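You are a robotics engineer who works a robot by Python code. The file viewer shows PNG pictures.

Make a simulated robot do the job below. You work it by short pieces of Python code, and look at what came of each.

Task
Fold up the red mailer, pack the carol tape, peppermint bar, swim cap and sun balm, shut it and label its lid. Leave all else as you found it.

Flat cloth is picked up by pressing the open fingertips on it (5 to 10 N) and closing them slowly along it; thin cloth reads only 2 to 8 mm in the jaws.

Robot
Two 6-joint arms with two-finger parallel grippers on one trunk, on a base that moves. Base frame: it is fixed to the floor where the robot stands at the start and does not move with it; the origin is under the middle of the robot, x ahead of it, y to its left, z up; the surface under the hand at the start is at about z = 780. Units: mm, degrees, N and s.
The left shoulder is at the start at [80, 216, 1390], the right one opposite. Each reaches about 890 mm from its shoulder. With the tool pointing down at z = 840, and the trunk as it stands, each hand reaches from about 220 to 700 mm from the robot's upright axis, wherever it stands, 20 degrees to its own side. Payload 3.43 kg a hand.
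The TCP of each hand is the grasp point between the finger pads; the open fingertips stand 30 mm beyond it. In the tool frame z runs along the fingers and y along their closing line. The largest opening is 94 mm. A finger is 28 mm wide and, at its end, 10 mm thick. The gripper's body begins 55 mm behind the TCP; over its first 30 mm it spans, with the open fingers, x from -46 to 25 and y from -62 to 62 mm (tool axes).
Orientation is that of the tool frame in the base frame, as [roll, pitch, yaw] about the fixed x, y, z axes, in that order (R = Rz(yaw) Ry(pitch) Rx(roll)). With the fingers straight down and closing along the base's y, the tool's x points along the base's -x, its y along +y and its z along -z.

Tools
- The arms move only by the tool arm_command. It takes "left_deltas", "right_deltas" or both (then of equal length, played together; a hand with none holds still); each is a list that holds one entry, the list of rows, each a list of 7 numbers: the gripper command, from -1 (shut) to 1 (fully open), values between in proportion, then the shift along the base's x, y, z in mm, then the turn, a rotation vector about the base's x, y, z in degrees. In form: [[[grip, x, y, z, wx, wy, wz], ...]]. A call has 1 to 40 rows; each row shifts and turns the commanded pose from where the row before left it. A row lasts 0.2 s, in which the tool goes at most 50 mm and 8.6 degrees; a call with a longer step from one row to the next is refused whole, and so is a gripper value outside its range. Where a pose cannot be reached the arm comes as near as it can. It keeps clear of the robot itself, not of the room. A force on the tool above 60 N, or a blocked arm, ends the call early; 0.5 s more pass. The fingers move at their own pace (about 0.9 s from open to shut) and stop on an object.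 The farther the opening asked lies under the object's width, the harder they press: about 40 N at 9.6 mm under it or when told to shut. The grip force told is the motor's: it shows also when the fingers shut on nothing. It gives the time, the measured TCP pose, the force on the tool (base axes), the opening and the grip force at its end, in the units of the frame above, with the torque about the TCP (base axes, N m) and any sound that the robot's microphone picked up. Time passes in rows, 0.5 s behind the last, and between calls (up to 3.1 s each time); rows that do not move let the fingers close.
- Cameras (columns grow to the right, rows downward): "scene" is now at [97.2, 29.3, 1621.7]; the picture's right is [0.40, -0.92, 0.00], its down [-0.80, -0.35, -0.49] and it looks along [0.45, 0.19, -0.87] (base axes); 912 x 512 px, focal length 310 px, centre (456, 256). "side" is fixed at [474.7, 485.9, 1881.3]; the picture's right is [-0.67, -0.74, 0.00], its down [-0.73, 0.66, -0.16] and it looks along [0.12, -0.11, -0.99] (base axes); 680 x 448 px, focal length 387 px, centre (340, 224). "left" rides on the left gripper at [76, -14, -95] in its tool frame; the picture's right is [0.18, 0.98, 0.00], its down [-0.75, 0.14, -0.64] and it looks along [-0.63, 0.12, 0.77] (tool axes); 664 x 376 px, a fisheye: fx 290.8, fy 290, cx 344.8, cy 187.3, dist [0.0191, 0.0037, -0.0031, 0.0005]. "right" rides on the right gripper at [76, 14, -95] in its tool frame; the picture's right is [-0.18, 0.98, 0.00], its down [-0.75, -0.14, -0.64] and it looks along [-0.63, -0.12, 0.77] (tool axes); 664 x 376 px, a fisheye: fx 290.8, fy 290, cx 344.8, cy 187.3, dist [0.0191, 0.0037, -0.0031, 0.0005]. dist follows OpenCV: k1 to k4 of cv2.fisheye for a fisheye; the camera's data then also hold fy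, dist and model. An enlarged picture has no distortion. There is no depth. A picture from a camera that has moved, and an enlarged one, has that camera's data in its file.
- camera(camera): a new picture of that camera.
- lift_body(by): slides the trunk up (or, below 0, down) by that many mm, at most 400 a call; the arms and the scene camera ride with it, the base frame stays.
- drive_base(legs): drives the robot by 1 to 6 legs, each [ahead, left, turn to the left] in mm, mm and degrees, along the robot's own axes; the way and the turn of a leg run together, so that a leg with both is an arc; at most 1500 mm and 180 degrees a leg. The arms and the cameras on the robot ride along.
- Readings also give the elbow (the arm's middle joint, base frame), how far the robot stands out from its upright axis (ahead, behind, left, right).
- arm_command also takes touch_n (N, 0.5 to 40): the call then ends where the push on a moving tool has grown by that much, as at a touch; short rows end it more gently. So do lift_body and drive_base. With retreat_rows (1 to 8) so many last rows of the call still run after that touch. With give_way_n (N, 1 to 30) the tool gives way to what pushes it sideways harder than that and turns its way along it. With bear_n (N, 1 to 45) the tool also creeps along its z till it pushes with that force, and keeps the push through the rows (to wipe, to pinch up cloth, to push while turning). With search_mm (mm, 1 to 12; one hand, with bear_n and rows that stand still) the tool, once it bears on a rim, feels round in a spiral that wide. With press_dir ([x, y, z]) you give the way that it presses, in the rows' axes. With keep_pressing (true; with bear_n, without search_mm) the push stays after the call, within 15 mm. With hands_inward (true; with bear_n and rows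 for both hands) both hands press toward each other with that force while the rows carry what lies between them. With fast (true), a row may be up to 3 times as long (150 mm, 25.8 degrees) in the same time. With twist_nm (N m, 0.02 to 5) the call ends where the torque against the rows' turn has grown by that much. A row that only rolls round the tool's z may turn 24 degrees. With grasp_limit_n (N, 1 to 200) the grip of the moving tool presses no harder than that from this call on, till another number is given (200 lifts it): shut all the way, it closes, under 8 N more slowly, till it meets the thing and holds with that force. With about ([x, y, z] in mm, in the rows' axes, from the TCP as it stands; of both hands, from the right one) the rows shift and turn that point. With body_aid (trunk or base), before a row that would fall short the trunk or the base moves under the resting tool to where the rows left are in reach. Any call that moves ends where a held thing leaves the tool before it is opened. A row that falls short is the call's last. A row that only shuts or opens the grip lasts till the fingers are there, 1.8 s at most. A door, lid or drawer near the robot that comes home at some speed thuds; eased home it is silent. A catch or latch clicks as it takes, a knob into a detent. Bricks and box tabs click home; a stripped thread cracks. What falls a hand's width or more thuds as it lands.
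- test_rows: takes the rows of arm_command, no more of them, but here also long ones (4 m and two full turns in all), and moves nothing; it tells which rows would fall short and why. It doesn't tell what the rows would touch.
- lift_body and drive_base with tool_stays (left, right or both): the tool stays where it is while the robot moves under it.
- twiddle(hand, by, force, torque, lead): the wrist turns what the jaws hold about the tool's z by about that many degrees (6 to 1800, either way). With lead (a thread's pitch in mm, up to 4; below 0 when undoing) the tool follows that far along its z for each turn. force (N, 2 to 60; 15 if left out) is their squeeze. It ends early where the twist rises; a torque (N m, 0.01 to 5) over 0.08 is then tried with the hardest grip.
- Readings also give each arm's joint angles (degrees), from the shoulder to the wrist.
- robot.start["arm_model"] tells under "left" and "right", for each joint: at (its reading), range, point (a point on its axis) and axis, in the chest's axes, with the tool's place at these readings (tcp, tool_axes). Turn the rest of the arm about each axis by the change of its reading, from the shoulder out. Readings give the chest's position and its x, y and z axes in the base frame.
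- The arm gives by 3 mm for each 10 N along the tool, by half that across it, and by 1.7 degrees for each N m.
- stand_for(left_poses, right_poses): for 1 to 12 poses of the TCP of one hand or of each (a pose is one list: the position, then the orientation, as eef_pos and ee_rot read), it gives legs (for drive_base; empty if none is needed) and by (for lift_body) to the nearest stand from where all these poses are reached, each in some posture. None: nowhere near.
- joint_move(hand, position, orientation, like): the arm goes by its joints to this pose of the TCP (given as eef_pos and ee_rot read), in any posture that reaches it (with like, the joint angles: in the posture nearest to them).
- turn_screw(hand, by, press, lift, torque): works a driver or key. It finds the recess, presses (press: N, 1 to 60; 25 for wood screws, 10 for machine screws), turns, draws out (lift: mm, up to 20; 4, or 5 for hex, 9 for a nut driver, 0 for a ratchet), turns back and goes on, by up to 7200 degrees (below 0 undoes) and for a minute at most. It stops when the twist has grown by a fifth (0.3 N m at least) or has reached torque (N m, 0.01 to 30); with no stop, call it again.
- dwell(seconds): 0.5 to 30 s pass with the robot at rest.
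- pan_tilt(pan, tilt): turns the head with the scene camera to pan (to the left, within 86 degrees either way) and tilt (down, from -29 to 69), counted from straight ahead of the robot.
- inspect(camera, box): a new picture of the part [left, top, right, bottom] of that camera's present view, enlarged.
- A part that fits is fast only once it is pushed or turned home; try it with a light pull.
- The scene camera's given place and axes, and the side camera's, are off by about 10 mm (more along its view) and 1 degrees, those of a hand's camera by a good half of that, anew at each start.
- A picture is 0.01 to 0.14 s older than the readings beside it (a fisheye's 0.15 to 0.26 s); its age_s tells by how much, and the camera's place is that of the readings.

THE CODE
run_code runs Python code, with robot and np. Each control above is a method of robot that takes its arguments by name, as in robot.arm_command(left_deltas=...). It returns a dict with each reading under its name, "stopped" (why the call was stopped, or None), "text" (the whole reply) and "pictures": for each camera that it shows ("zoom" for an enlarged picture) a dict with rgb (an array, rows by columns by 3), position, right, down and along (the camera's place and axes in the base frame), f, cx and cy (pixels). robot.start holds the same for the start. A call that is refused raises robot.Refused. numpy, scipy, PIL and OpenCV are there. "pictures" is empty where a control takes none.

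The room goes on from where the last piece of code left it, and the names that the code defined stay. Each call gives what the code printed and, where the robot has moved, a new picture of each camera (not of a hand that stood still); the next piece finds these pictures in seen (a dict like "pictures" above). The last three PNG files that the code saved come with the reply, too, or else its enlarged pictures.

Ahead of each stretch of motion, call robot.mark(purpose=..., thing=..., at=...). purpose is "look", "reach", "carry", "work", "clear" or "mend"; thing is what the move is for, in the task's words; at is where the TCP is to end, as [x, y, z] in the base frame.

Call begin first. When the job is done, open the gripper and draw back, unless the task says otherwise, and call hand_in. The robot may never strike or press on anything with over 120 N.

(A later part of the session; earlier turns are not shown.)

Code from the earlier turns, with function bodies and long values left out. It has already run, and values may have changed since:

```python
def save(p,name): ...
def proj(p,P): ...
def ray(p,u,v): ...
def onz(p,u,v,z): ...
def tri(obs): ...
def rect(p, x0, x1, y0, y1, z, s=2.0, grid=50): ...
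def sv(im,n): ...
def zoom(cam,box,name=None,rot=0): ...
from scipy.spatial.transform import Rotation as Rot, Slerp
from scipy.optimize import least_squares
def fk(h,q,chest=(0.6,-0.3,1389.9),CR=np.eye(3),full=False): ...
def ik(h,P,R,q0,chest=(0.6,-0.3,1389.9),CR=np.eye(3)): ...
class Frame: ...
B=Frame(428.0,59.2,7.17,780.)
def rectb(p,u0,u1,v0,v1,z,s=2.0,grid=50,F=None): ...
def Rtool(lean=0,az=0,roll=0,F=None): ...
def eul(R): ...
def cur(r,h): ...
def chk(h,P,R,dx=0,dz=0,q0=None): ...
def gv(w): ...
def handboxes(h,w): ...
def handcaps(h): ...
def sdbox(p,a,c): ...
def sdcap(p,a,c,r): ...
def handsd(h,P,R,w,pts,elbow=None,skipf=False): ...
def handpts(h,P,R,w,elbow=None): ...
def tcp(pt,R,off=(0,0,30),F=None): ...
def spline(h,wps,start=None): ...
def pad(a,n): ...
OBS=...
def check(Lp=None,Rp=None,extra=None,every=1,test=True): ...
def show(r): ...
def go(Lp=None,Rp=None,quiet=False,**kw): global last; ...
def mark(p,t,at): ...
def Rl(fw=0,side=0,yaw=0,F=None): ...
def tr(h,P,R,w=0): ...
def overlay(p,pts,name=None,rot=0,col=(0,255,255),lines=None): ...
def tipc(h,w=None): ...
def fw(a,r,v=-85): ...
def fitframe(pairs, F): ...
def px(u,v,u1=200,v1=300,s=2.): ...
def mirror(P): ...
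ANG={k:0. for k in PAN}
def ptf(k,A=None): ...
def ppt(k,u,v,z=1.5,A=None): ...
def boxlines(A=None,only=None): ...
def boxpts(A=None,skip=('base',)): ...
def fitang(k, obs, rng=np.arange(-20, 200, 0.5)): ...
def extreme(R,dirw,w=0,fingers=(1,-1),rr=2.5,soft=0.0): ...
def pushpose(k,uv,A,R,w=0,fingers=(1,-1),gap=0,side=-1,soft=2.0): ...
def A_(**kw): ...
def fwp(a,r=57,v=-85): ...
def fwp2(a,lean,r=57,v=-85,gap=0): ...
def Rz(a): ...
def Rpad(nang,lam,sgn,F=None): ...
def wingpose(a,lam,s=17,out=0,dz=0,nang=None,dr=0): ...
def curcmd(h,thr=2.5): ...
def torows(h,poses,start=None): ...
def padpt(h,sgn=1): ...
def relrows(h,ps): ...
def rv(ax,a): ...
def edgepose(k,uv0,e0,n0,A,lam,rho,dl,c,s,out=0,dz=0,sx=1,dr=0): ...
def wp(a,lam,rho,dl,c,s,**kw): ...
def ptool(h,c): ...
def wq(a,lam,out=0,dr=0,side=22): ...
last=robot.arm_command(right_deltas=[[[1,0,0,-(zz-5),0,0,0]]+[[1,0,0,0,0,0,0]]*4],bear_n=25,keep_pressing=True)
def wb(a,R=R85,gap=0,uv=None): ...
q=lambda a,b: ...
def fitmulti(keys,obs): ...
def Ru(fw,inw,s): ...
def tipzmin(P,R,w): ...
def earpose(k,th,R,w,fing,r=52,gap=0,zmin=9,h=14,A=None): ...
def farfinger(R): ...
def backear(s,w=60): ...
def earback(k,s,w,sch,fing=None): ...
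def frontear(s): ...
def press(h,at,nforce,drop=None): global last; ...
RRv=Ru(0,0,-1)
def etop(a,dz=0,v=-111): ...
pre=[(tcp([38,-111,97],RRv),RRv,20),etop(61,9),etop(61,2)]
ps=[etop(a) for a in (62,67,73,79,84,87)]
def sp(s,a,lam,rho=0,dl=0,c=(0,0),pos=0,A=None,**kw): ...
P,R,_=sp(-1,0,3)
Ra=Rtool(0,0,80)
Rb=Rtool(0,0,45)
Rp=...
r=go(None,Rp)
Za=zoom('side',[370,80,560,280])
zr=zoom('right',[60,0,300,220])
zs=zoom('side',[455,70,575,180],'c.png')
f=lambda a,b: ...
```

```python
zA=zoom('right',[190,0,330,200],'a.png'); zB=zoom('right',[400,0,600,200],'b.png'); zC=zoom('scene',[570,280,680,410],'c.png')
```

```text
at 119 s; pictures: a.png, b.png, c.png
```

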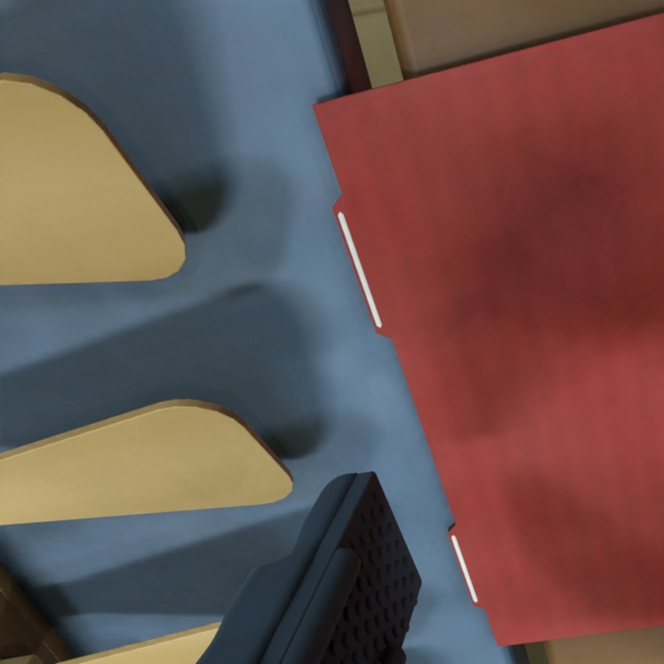

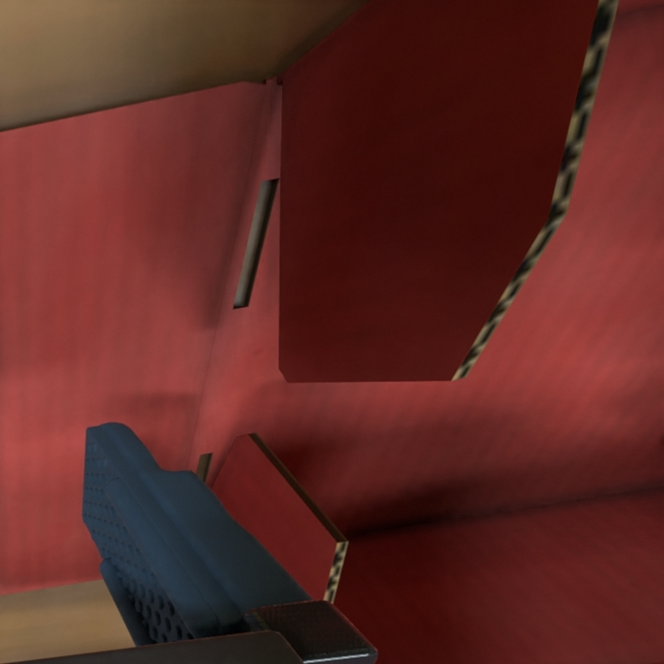

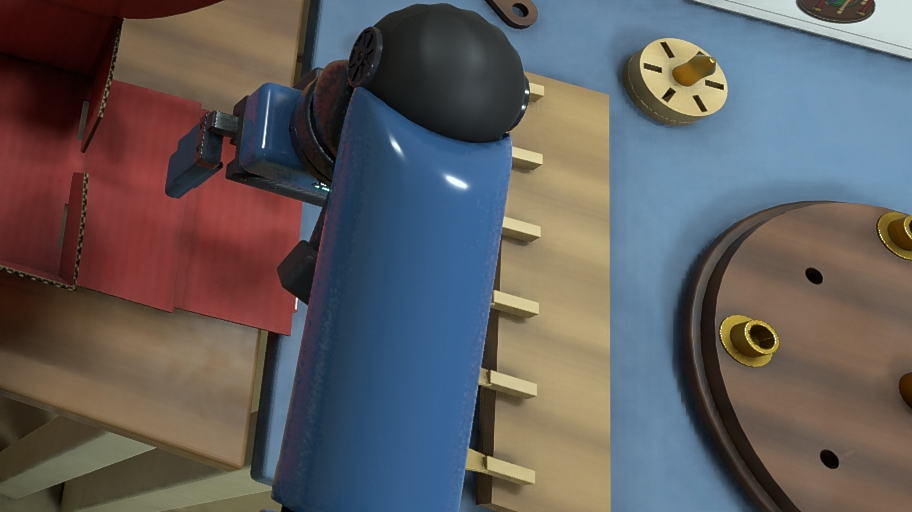

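```python
CAL={'right':np.zeros(6),'left':np.zeros(6),'scene':np.zeros(6),'side':np.zeros(6)}
def corr(p,x):
    C=np.stack([p['right'],p['down'],p['along']],1); q=dict(p); C2=C@Rot.from_rotvec(np.radians(x[3:])).as_matrix()
    q['position']=np.array(p['position'])+C@x[:3]; q['right'],q['down'],q['along']=C2.T; return q
def calib(obs,sp_=4.,sa=.6,sig=2.):
    def f(x): return np.concatenate([(proj(corr(p,x),X)-np.array(q_))/sig for p,X,q_ in obs]+[x[:3]/sp_,x[3:]/sa])
    s=least_squares(f,np.zeros(6)); print('cal',s.x.round(2),'res px',(s.fun[:-6]*sig).round(0)); return s.x
P,R=cur(last,'right')
obs=[(zA,P+R@[14,-47.5,30],(373,472)),(zA,P+R@[-14,-47.5,30],(421,582)),(zA,B.w([-69.5,-268.5,3]),(314,105)),(zA,B.w([69.5,-268.5,3]),(497,645)),
(zB,P+R@[14,47.5,30],(87,428)),(zB,P+R@[-14,47.5,30],(83,515)),(zB,B.w([-55.5,-113.7,3]),(262,181)),(zB,B.w([-24.5,-113.7,3]),(233,308))]
CAL['right']=calib(obs,sig=4)
zrc=corr(zr,CAL['right'])
for nm,a,b in (('blue corner',f(258,602),(488,392)),('our corner',f(208,613),(484,403)),('blade1 a',f(281,318),(473,291)),('blade2 a',f(213,184),(416,250)),('blade2 b',f(277,258),(461,267)),('wall corner',f(161,247),(404,303))):
    X,e=tri([(zrc,)+a,(zs,)+b]); print(nm,B.b(X),np.round(e,1))
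for zz in (0,10,20): print(zz,B.b(onz(corr(zA,CAL['right']),186,255,780+zz)),B.b(onz(corr(zA,CAL['right']),292,483,780+zz)),B.b(onz(corr(zA,CAL['right']),215,404,780+zz+20)))
```

```text
cal [-7.7  6.3 -3.8  0.2  1.6 -0.1] res px [-3. -1. -4.  3.  7.  0.  9.  1. -7.  2. -8.  6.  2. -5.  3. -6.]
blue corner [-161.3 -264.   -12.1] [3.2 3.2]
our corner [-159.2 -247.5   -2.7] [0.4 0.4]
blade1 a [-103.2 -311.4   -0.7] [0.4 0.4]
blade2 a [ -50.4 -302.4   14.5] [1.6 1.6]
blade2 b [ -84.1 -318.6    5.4] [1.8 1.8]
wall corner [ -69.7 -270.9    0.3] [0. 0.]
0 [ -49.4 -307.4    0. ] [   5.5 -308.7    0. ] [ -24.4 -307.    20. ]
10 [ -50.9 -302.8   10. ] [   1. -304.   10.] [ -27.6 -301.9   30. ]
20 [ -52.4 -298.2   20. ] [  -3.6 -299.4   20. ] [ -30.9 -296.7   40. ]
at 119 s; pictures: none, as the robot has not moved
```

```python
OBS['blades']=([-125,-480,-8],[180,-297,35]); OBS['table']=([-143,-251,-40],[492,900,0])
c4=(0,4)
dn=[sp(-1,0,5,c=c4,out=3,dz=22),sp(-1,0,6.5,c=c4,out=3,dz=8),sp(-1,0,6.5,c=c4,out=3,dz=1),sp(-1,0,6.5,c=c4,out=1,dz=0),sp(-1,0,6.5,c=c4,out=-2,dz=0),sp(-1,0,6.5,c=c4,out=-2.5,dz=0)]
sch=[(1.5,7,-2.5,0),(4.5,9,-2.5,0),(9,13,-2.5,0),(15,18,-2.2,0),(23,22,-1.8,0),(32,24,-1.2,.5),(42,24,-.5,1.5),(52,22,0,3),(62,19,0,6),(72,16,0,10),(81,13,0,14),(88,11,0,17)]
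up=[sp(-1,a,l,c=c4,out=o,dr=d) for a,l,o,d in sch]
angs=[0]*len(dn)+[x[0] for x in sch]
check(None,dn+up,extra=lambda i:boxpts(A_(outR=angs[i])))
```

```text
right n 18 ikerr 0.3 qmin [ -24.6    0.6    0.    93.3    5.  -115.    -5.9] qmax [  2.8   6.4   0.  113.5  25.8 -94.5  21.3] dq 5.8 step 26.8 5.0
   {'blades': (9, 2), 'table': (7, 5), 'outR': (5, 3), 'stripR': (15, 2), 'inR': (-2, 7)}
   hands apart 47 at 17
    every row is in reach
at 119 s; pictures: scene, side
```

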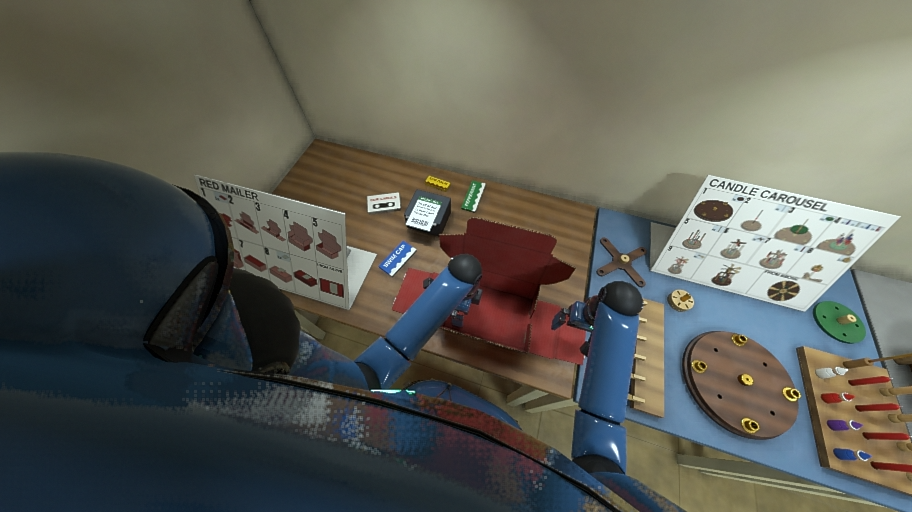

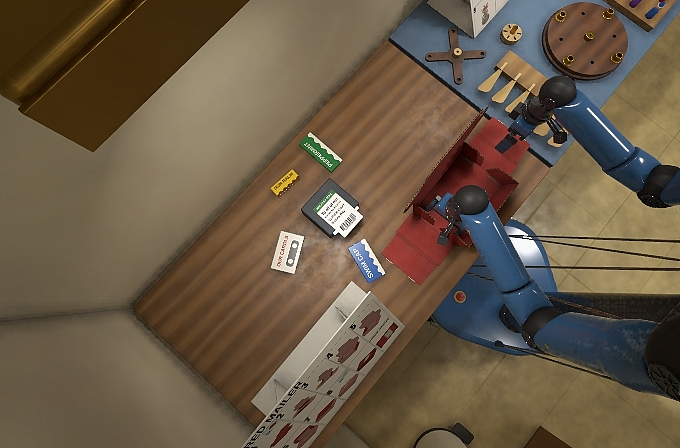

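```python
mark('reach','red mailer',dn[-1][0])
r=go(None,dn+[dn[-1]]*2,quiet=True); F=np.array(r['right_mean force'])@B.R; print('caught',F,padpt('right',-1),r['stopped'])
z=zoom('right',[190,80,330,220],'a.png',180)
if 2<-F[1]<12 and abs(F[2])<6:
    mark('work','red mailer',up[-1][0])
    r=robot.arm_command(right_deltas=[relrows('right',[dn[-1]]+up[:5]+[up[4]])]); last=r; print('23',np.array(r['right_ft_force'])@B.R,padpt('right',-1))
    z=zoom('right',[190,80,330,220],'b.png',180)
```

```text
caught [-2.  -9.8 15.3] [   0.8 -269.4    2.8] None
at 120 s; pictures: scene, right, side, a.png
```

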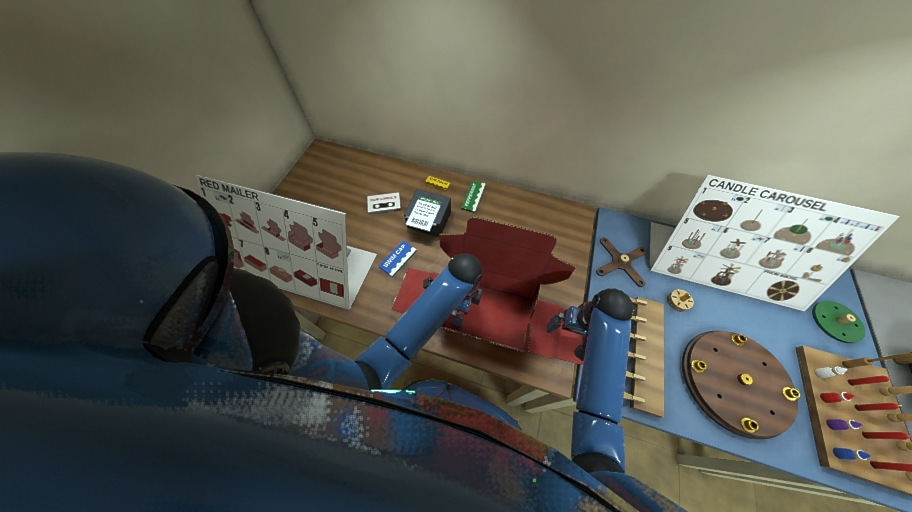

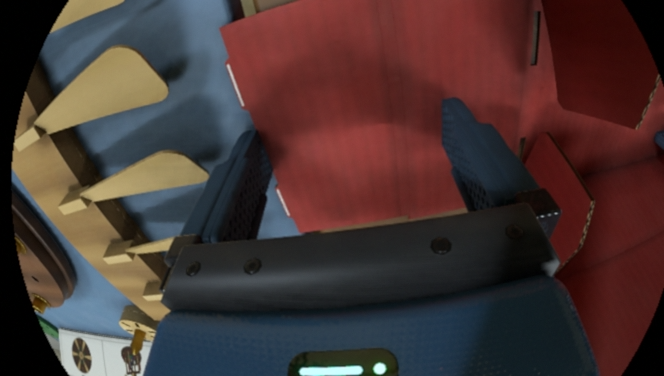

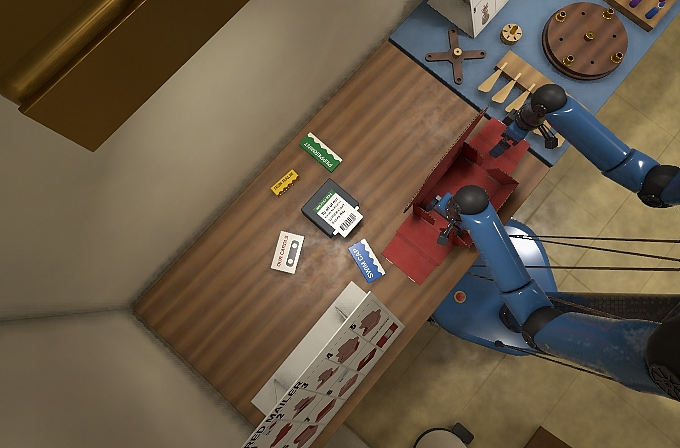

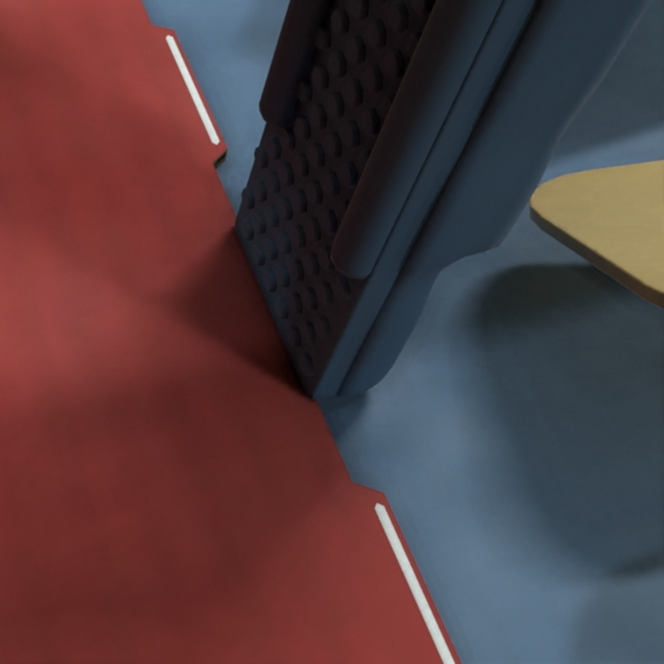

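```python
CF=(14,0); CN=(-14,10.2); PF=17; PN=PF-29.8
mark('mend','red mailer',sp(-1,0,3,3,4,CF,PF,out=2)[0])
ps=[sp(-1,0,6,0,0,(0,0),0,out=2,dz=7),sp(-1,0,4,2,3,CF,PF-1,out=6,dz=7),sp(-1,0,3,3,4,CF,PF,out=6.5,dz=3),sp(-1,0,3,3,4,CF,PF,out=6.5,dz=2)]
check(None,ps)
r=go(None,ps+[ps[-1]],quiet=True); print(np.array(r['right_ft_force'])@B.R,ptool('right',(-14,-47,30)))
last=robot.arm_command(right_deltas=[[[1,0,0,-0.8,0,0,0]]*9],touch_n=2); print(last['stopped'],np.array(last['right_ft_force'])@B.R,ptool('right',(-14,-47,30)))
z=zoom('right',[190,80,330,220],'a.png',180)
```

```text
right n 4 ikerr 0.0 qmin [ -6.4   0.8   0.   92.    2.7 -98.1  -6. ] qmax [ -5.1   2.7   0.   95.2   6.  -96.6  -2.8] dq 2.6 step 11.8 4.1
   {'blades': (5, 3), 'table': (7, 3)}
   hands apart 190 at 0
    every row is in reach
[-0.9  1.6  4.1] [  15.6 -273.3    0.8]
stopped in row 4 (right hand): the force on the tool changed by as much as was asked; the commanded pose now lies on the row's line, as far along as the tool got [-0.4 -0.2  0.7] [  17.1 -273.1   -0.1]
at 123 s; pictures: scene, right, side, a.png
```

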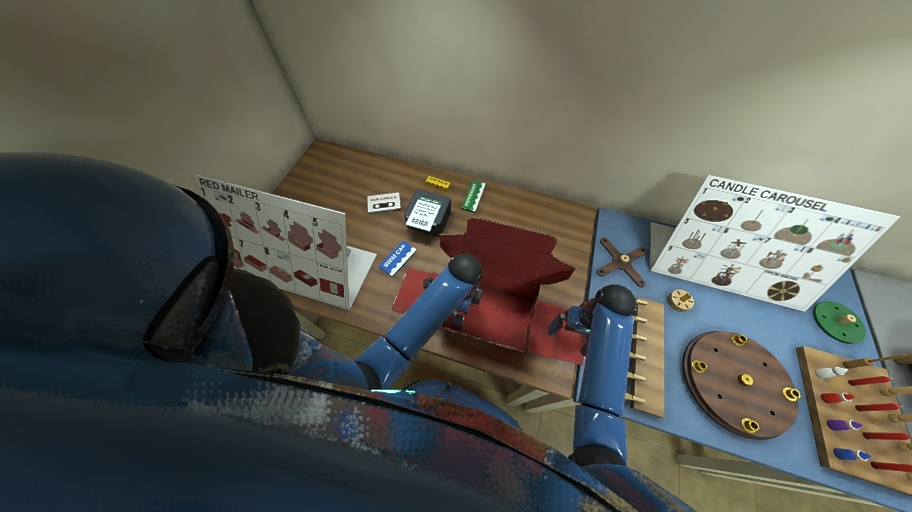

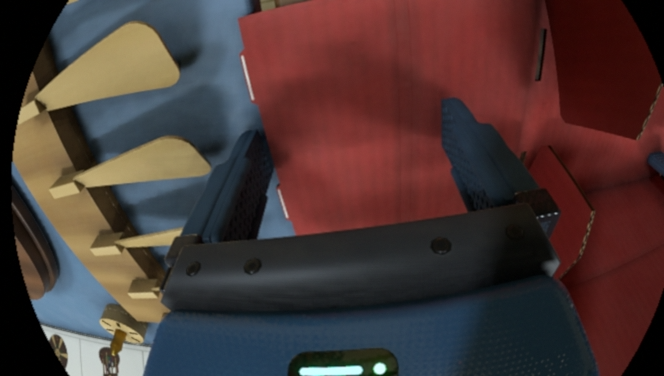

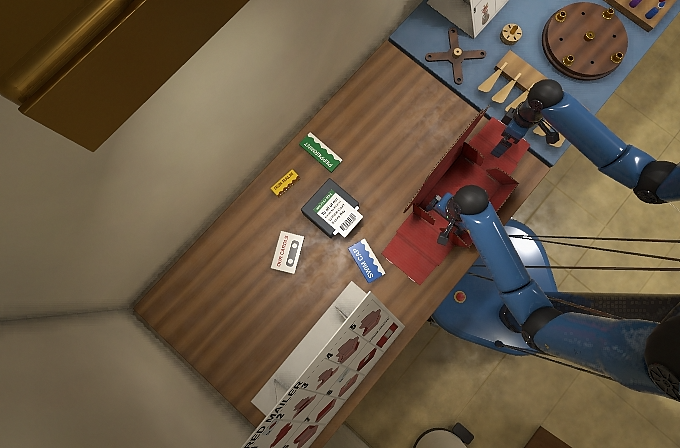

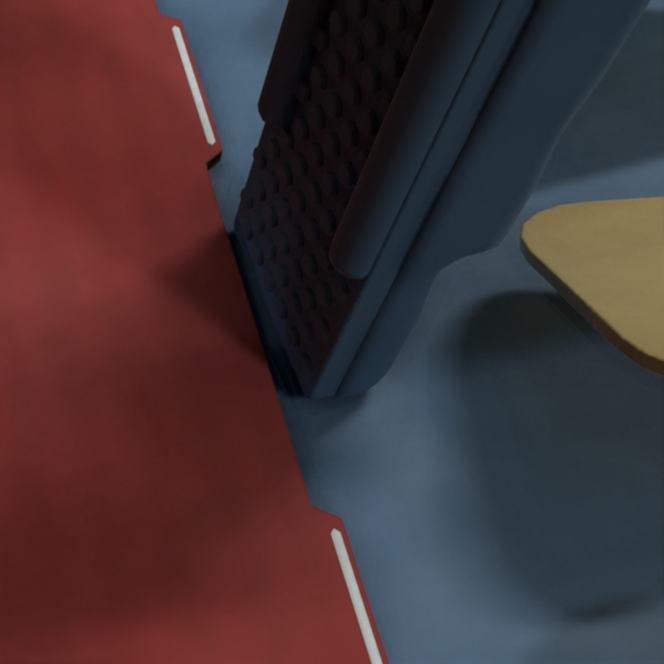

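```python
vin=B.R@[0,1.,0]
mark('work','red mailer',sp(-1,88,11,-8,-2,CN,PN,dr=10)[0])
r=robot.arm_command(right_deltas=[[[1]+list(vin*2.5)+[0,0,0]]*2+[[1,0,0,0,0,0,0]]*3]); last=r
F=np.array(r['right_mean force'])@B.R; print('pressed',F,ptool('right',(-14,-47,30)))
z=zoom('right',[190,80,330,220],'a.png',180)
if 4.5<-F[1]<12:
    ps=[sp(-1,a,l,r_,4,CF,PF) for a,l,r_ in ((0,3,3),(.8,3,3),(2.5,3.5,2),(4.8,4.5,-2),(7.2,5.5,-8),(9.2,6.5,-14),(10,7,-20))]
    r=robot.arm_command(right_deltas=[relrows('right',ps+[ps[-1]]*2)]); last=r
    print('10',np.array(r['right_mean force'])@B.R,ptool('right',(-14,-47,30)),ppt('inR',PF,-268.5,0,A_(outR=10)))
    z=zoom('right',[190,80,330,220],'b.png',180)
```

```text
pressed [ 2.  -7.7 -0.1] [  18.3 -271.     1.9]
10 [-0.1  0.2  0.3] [  16.8 -265.4   27.8] [  17.  -266.5   26.2]
at 126 s; pictures: scene, right, side, a.png, b.png
```

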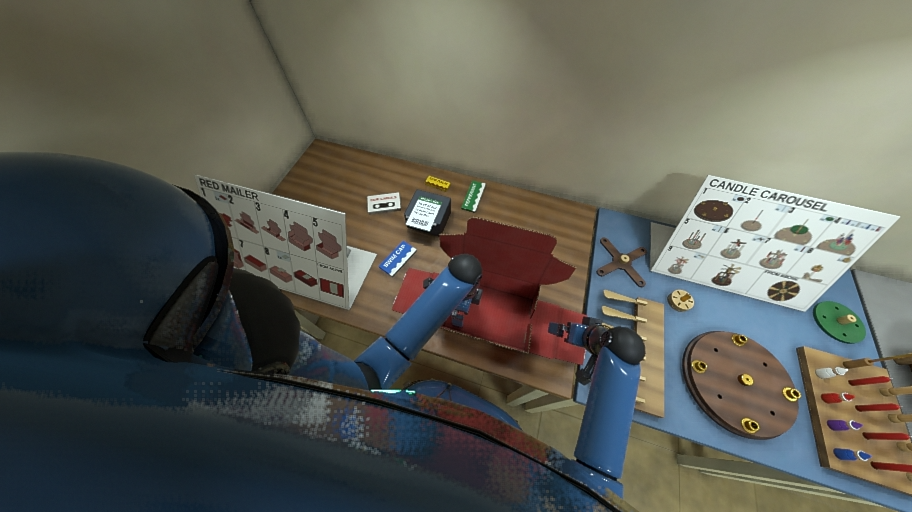

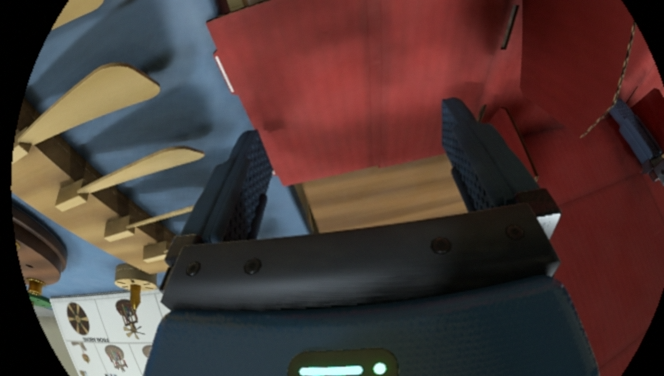

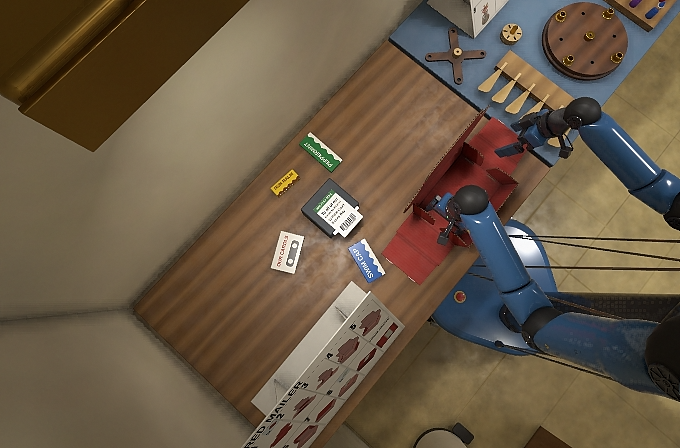

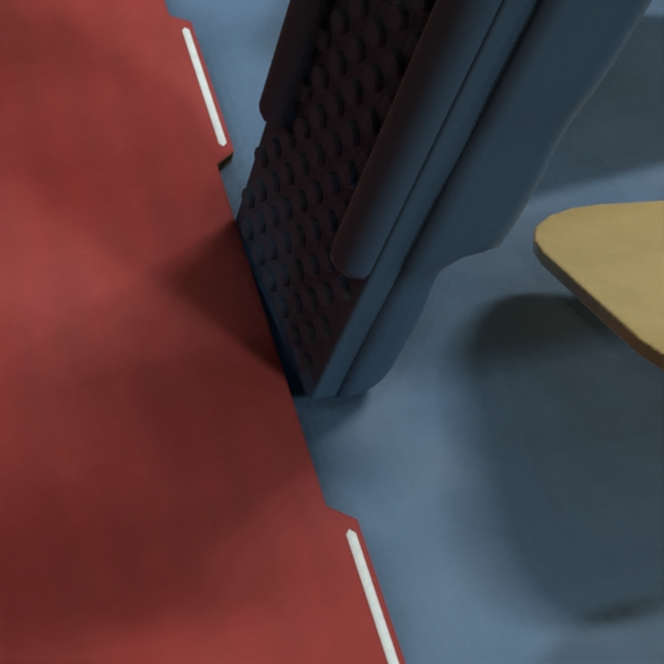

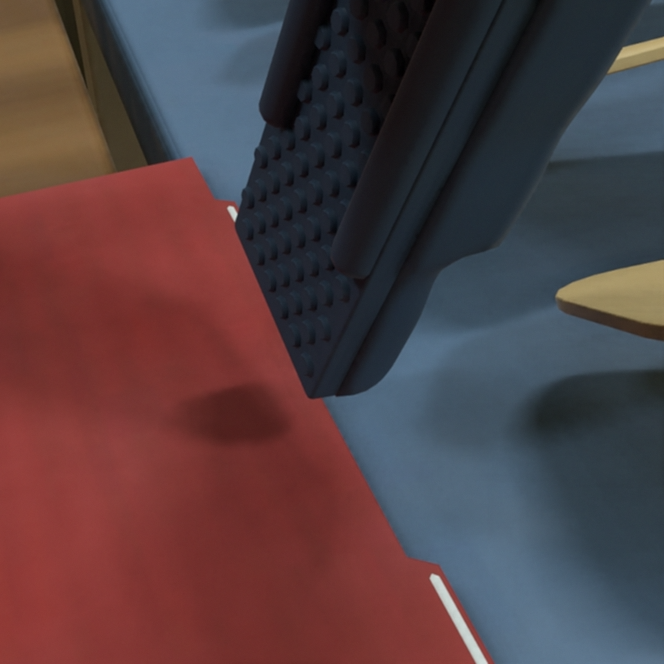

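```python
z=zoom('right',[190,0,420,200]); overlay(corr(z,CAL['right']),[],'a.png',180,lines=boxlines(only=['inR','stripR','outR']))
z=zoom('scene',[535,320,605,375],'b.png')
Zs=zoom('side',[375,110,560,290]); sv(rectb(Zs,-120,120,-300,300,2.5,2.0),'c.png')
```

```text
at 126 s; pictures: a.png, b.png, c.png
```

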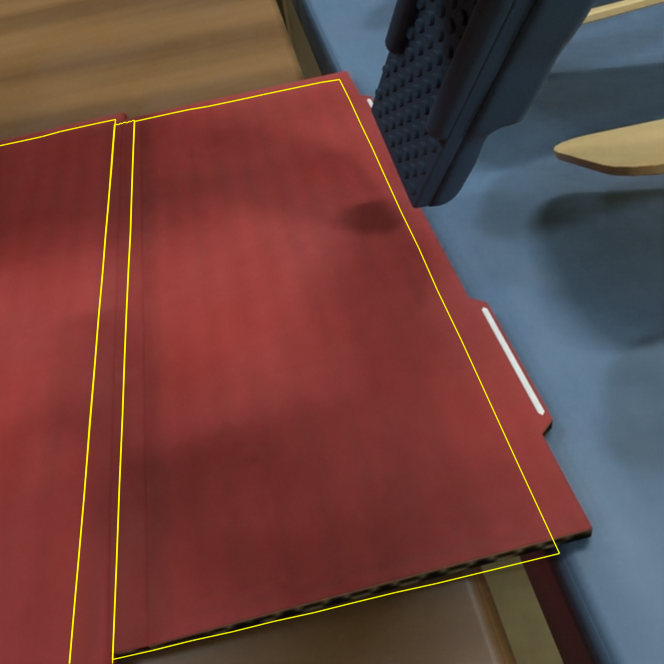

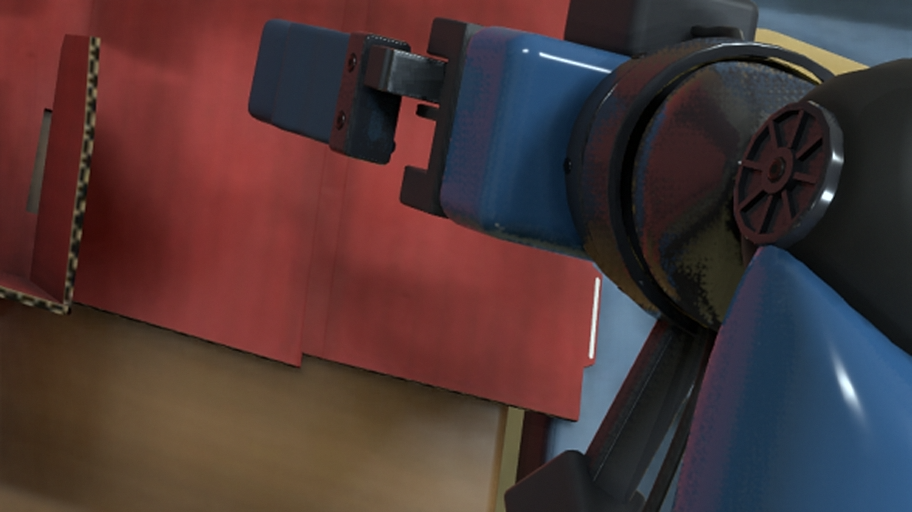

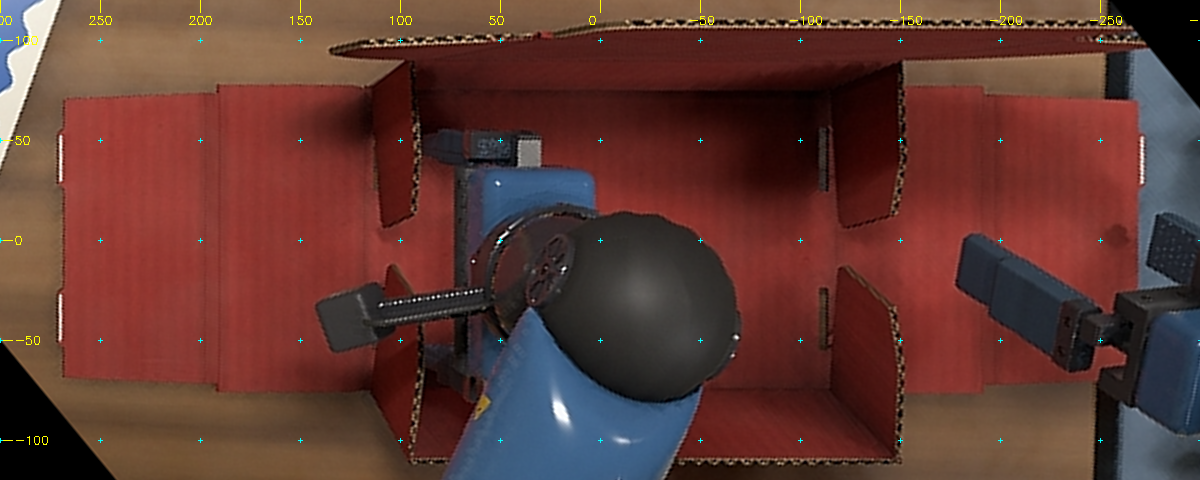

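```python
mark('mend','red mailer',sp(-1,0,2.8,0,.5,CF,PF,out=2.5)[0])
ps=[sp(-1,0,6,-14,3,CF,PF,out=2,dz=21),sp(-1,0,4.5,-7,2,CF,PF,out=5,dz=13),sp(-1,0,3,-1,.5,CF,PF,out=5.5,dz=5),sp(-1,0,2.8,0,.5,CF,PF,out=5.5,dz=1),sp(-1,0,2.8,0,.5,CF,PF,out=5.5,dz=-1.2)]
r=go(None,ps+[ps[-1]]*2,quiet=True); print('down',np.array(r['right_mean force'])@B.R,ptool('right',(-14,-47,30)),ptool('right',(14,-47,30)))
r=robot.arm_command(right_deltas=[[[1]+list(vin*3.2)+[0,0,0]]*2+[[1,0,0,0,0,0,0]]*3]); last=r
F=np.array(r['right_mean force'])@B.R; print('pressed',F,ptool('right',(-14,-47,30)),ptool('right',(14,-47,30)),r['right_wrist_torque'])
z=zoom('right',[190,80,330,220],'a.png',180)
```

```text
down [-1.3 -0.8  4.5] [  16.  -273.3    1.3] [ -12.  -273.5    1.3]
pressed [-2.3 -7.6  3.4] [  16.3 -271.1   -0.2] [ -11.7 -271.2   -0.2] [-0.4, 0.03, -0.17]
at 128 s; pictures: scene, right, side, a.png
```

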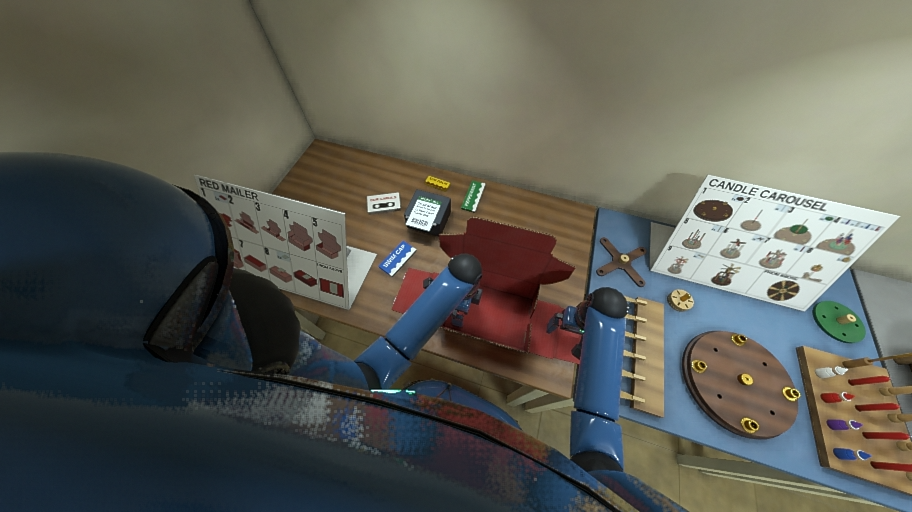

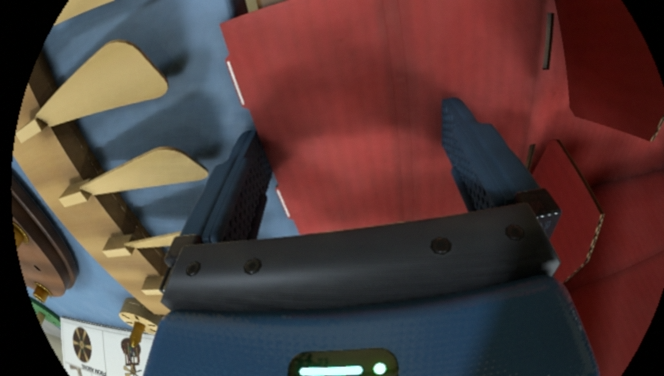

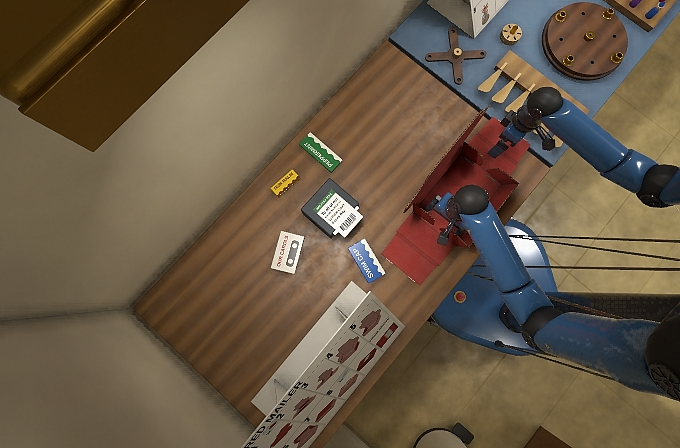

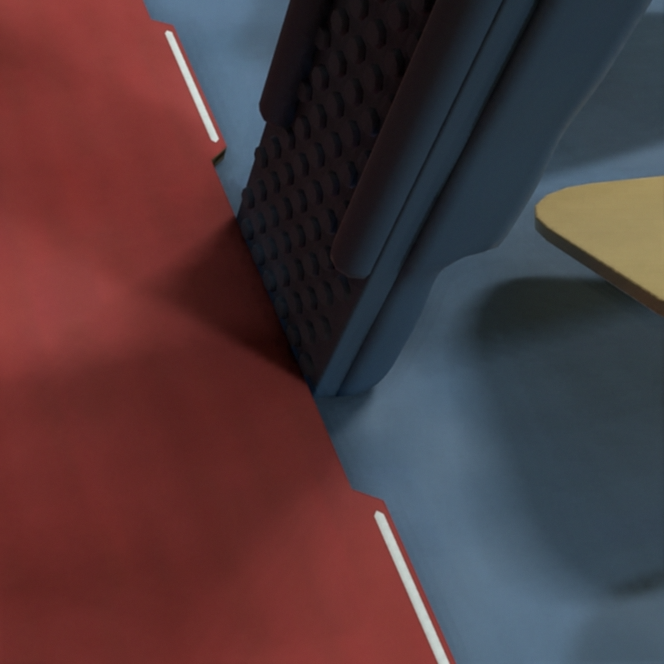

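```python
mark('work','red mailer',sp(-1,2.5,3,0,.5,CF,PF,out=2.5)[0])
r=robot.arm_command(right_deltas=[[[1]+list(vin*.3+[0,0,2.5])+[0,0,0]]*3+[[1,0,0,0,0,0,0]]*2]); last=r
print('lifted',np.array(r['right_mean force'])@B.R,ptool('right',(-14,-47,30)),ptool('right',(14,-47,30)),r['right_wrist_torque'])
z=zoom('right',[190,80,330,220],'a.png',180)
z=zoom('scene',[525,320,595,375],'b.png')
```

```text
lifted [-0.6 -9.6 -0.1] [  17.8 -271.8    4.9] [ -10.2 -272.     4.9] [-0.28, -0.05, -0.08]
at 129 s; pictures: scene, right, side, a.png, b.png
```

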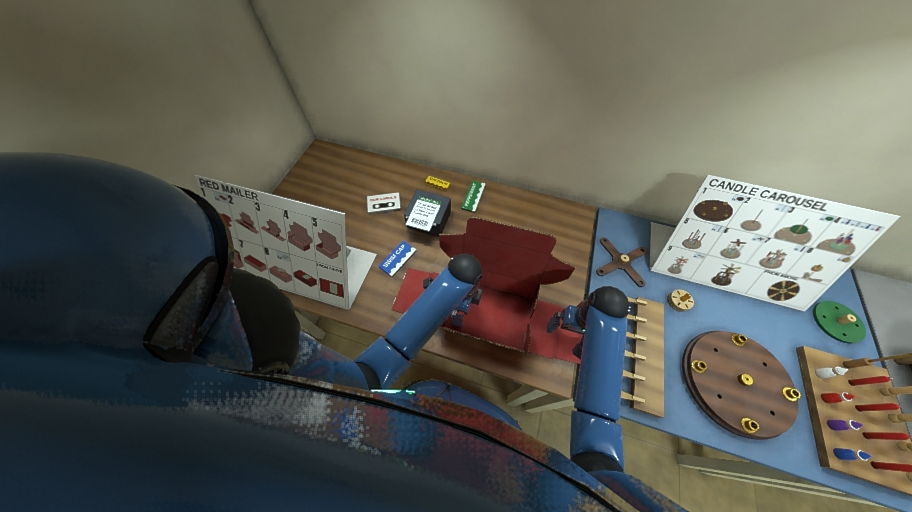

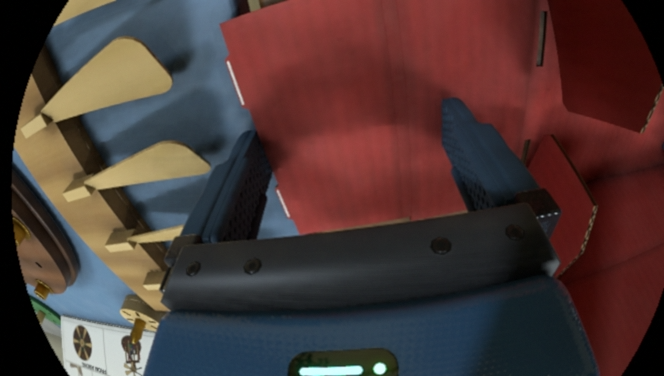

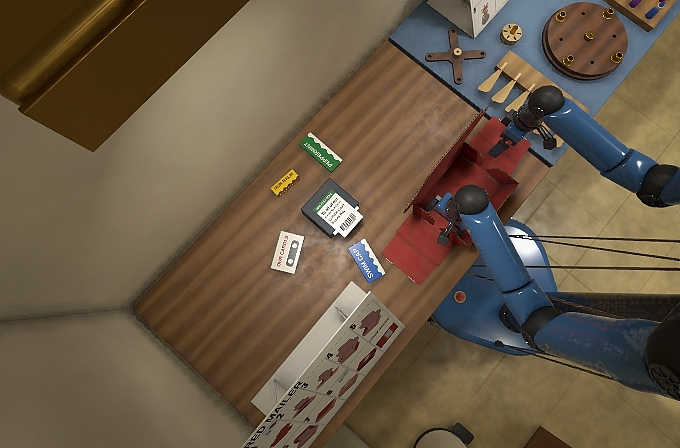

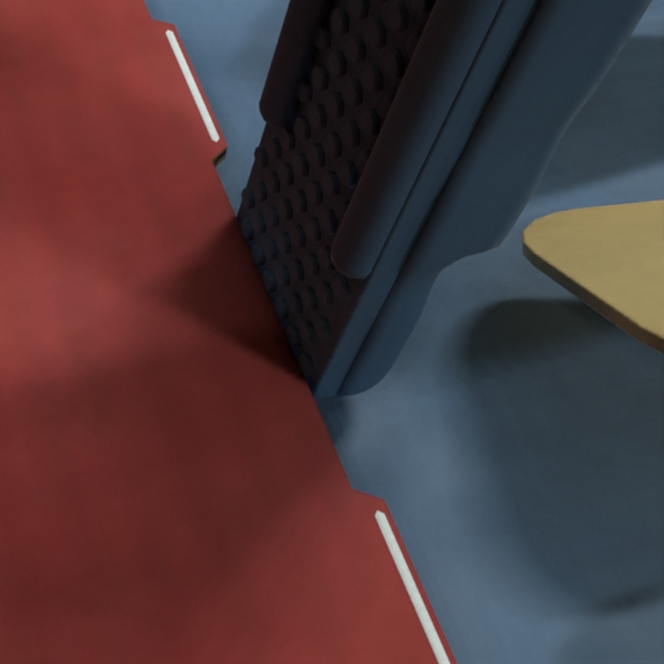

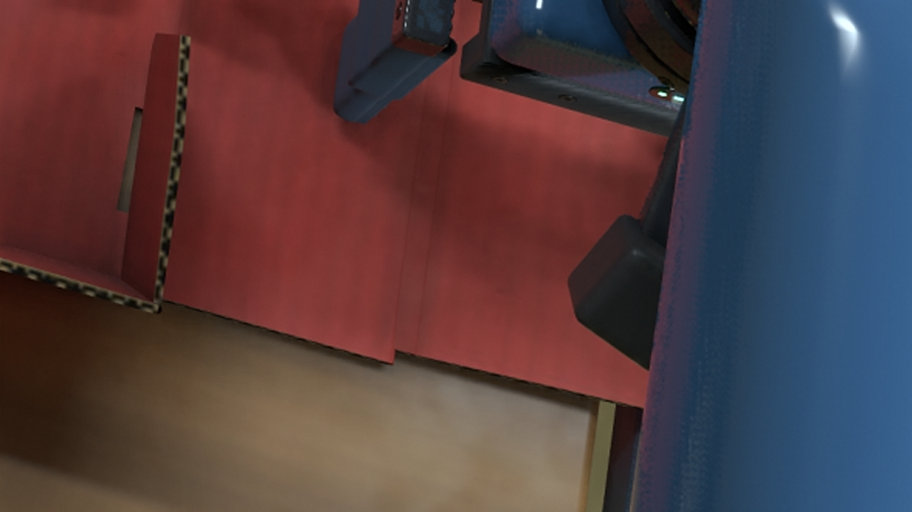

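```python
ps=[sp(-1,a,l,r_,d,CF,PF,out=o) for a,l,r_,d,o in ((1.9,2.8,0,.5,0),(3.5,3.2,0,2,.2),(5.5,4,-4,2.5,.4),(7.5,5,-9,2.5,.5),(9.2,6,-15,2.5,.5),(10,6.5,-20,2.5,.5))]
mark('work','red mailer',sp(-1,88,11,-8,-2,CN,PN,dr=10)[0])
r=robot.arm_command(right_deltas=[relrows('right',ps+[ps[-1]]*2)]); last=r
print('10',np.array(r['right_mean force'])@B.R,ptool('right',(-14,-47,30)),ppt('inR',PF,-268.5,0,A_(outR=10)),r['right_wrist_torque'])
z=zoom('right',[190,80,330,220],'b.png',180)
```

```text
10 [ 1.7 -7.7  1.2] [  18.3 -267.5   28.7] [  17.  -266.5   26.2] [-0.28, -0.1, -0.17]
at 131 s; pictures: scene, right, side, b.png
```

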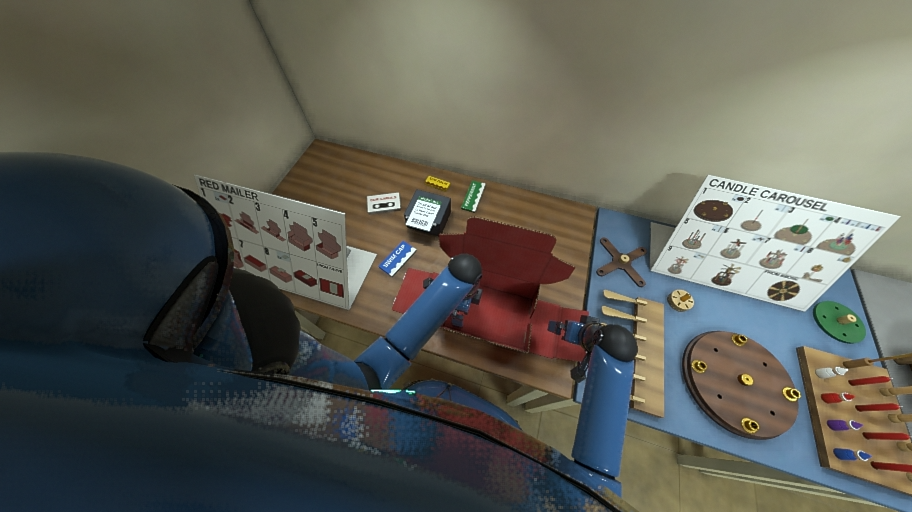

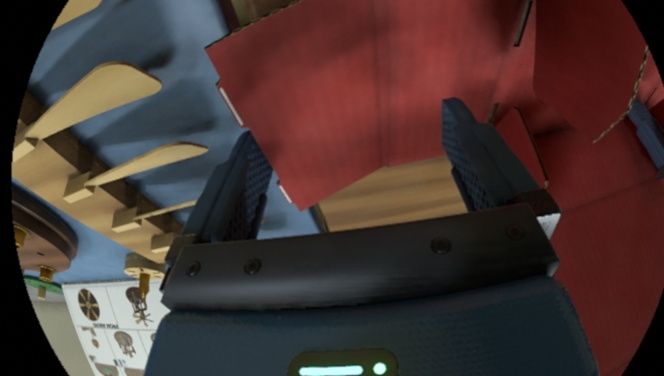

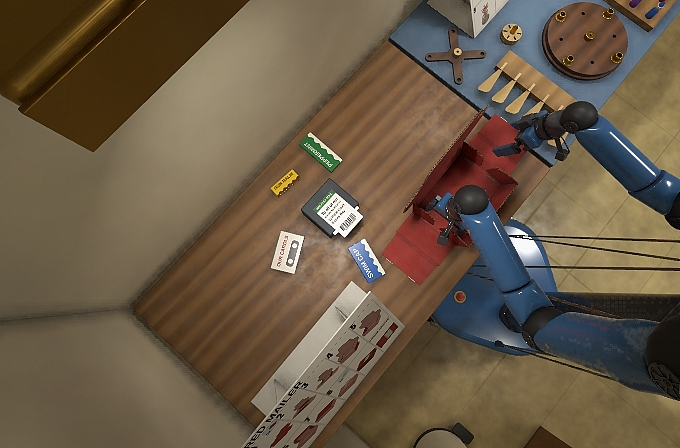

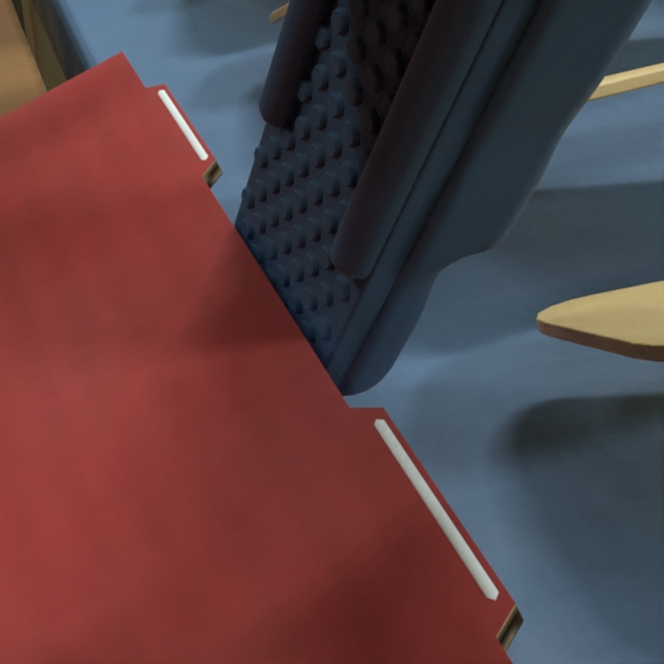

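```python
sch=[(10,8,-20,-3,1.2,0),(13,12,-20,-3,1.8,0),(19,17,-19,-3,2.5,0),(27,21,-18,-3,3,0),(36,23,-16,-3,3.4,.3),(46,22,-14,-2,3.6,1),(56,20,-12,-2,3.6,2.5),(66,17,-10,-1,3.6,5),(75,14,-9,-1,3.6,8),(83,12,-8,0,3.6,10),(88,11,-8,0,3.6,11)]
ps=[sp(-1,10,6.5,-20,2.5,CF,PF,out=.5),sp(-1,10,7,-20,0,CF,PF,out=.8)]+[sp(-1,a,l,r_,d,CN,PN,out=o,dr=dr) for a,l,r_,d,o,dr in sch]
angs=[10]+[x[0] for x in sch]
check(None,ps[1:],extra=lambda i:boxpts(A_(outR=angs[i])),test=False)
rows=relrows('right',ps+[ps[-1]]*2); print(robot.test_rows(right_deltas=[rows])['text'])
r=robot.arm_command(right_deltas=[rows]); last=r; show(r); print(np.array(r['right_mean force'])@B.R,padpt('right',-1))
Za=zoom('side',[420,90,560,260]); overlay(Za,[],'a.png',lines=boxlines(A_(outR=88)))
z=zoom('right',[150,20,450,260],'b.png',180)
```

```text
right n 12 ikerr 0.0 qmin [ -25.8  -11.5    0.   107.3    8.1 -107.5   -3.5] qmax [  3.    1.8   0.  119.2  24.1 -76.7  21.3] dq 6.1 step 26.9 5.2
   {'blades': (14, 1), 'table': (22, 0), 'outR': (17, 0), 'stripR': (22, 0), 'inR': (1, 0)}
   hands apart 49 at 11
every row is in reach
left tcp [421.1 133.2 812.2] tip(box) [-3.8 73.8  2.2] rot [180.   -0.2  98.5] F(box) [-3.1  4.9 25.7] w 93.6 gf 0.1
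right tcp [446.8 -22.8 949.6] tip(box) [  2.9 -78.8 140.5] rot [ 169.     8.2 -173.1] F(box) [ 0.1 -1.   0.5] w 93.9 gf 0.0
stopped: None | t 133.6 | chest [33.0, -1.2, 1390.9] | right joints allow a turn about the tool's z of: [150.0, -190.0]
[-0.3 -0.7  0.3] [   3.  -124.9  131.6]
at 134 s; pictures: scene, right, side, a.png, b.png
```

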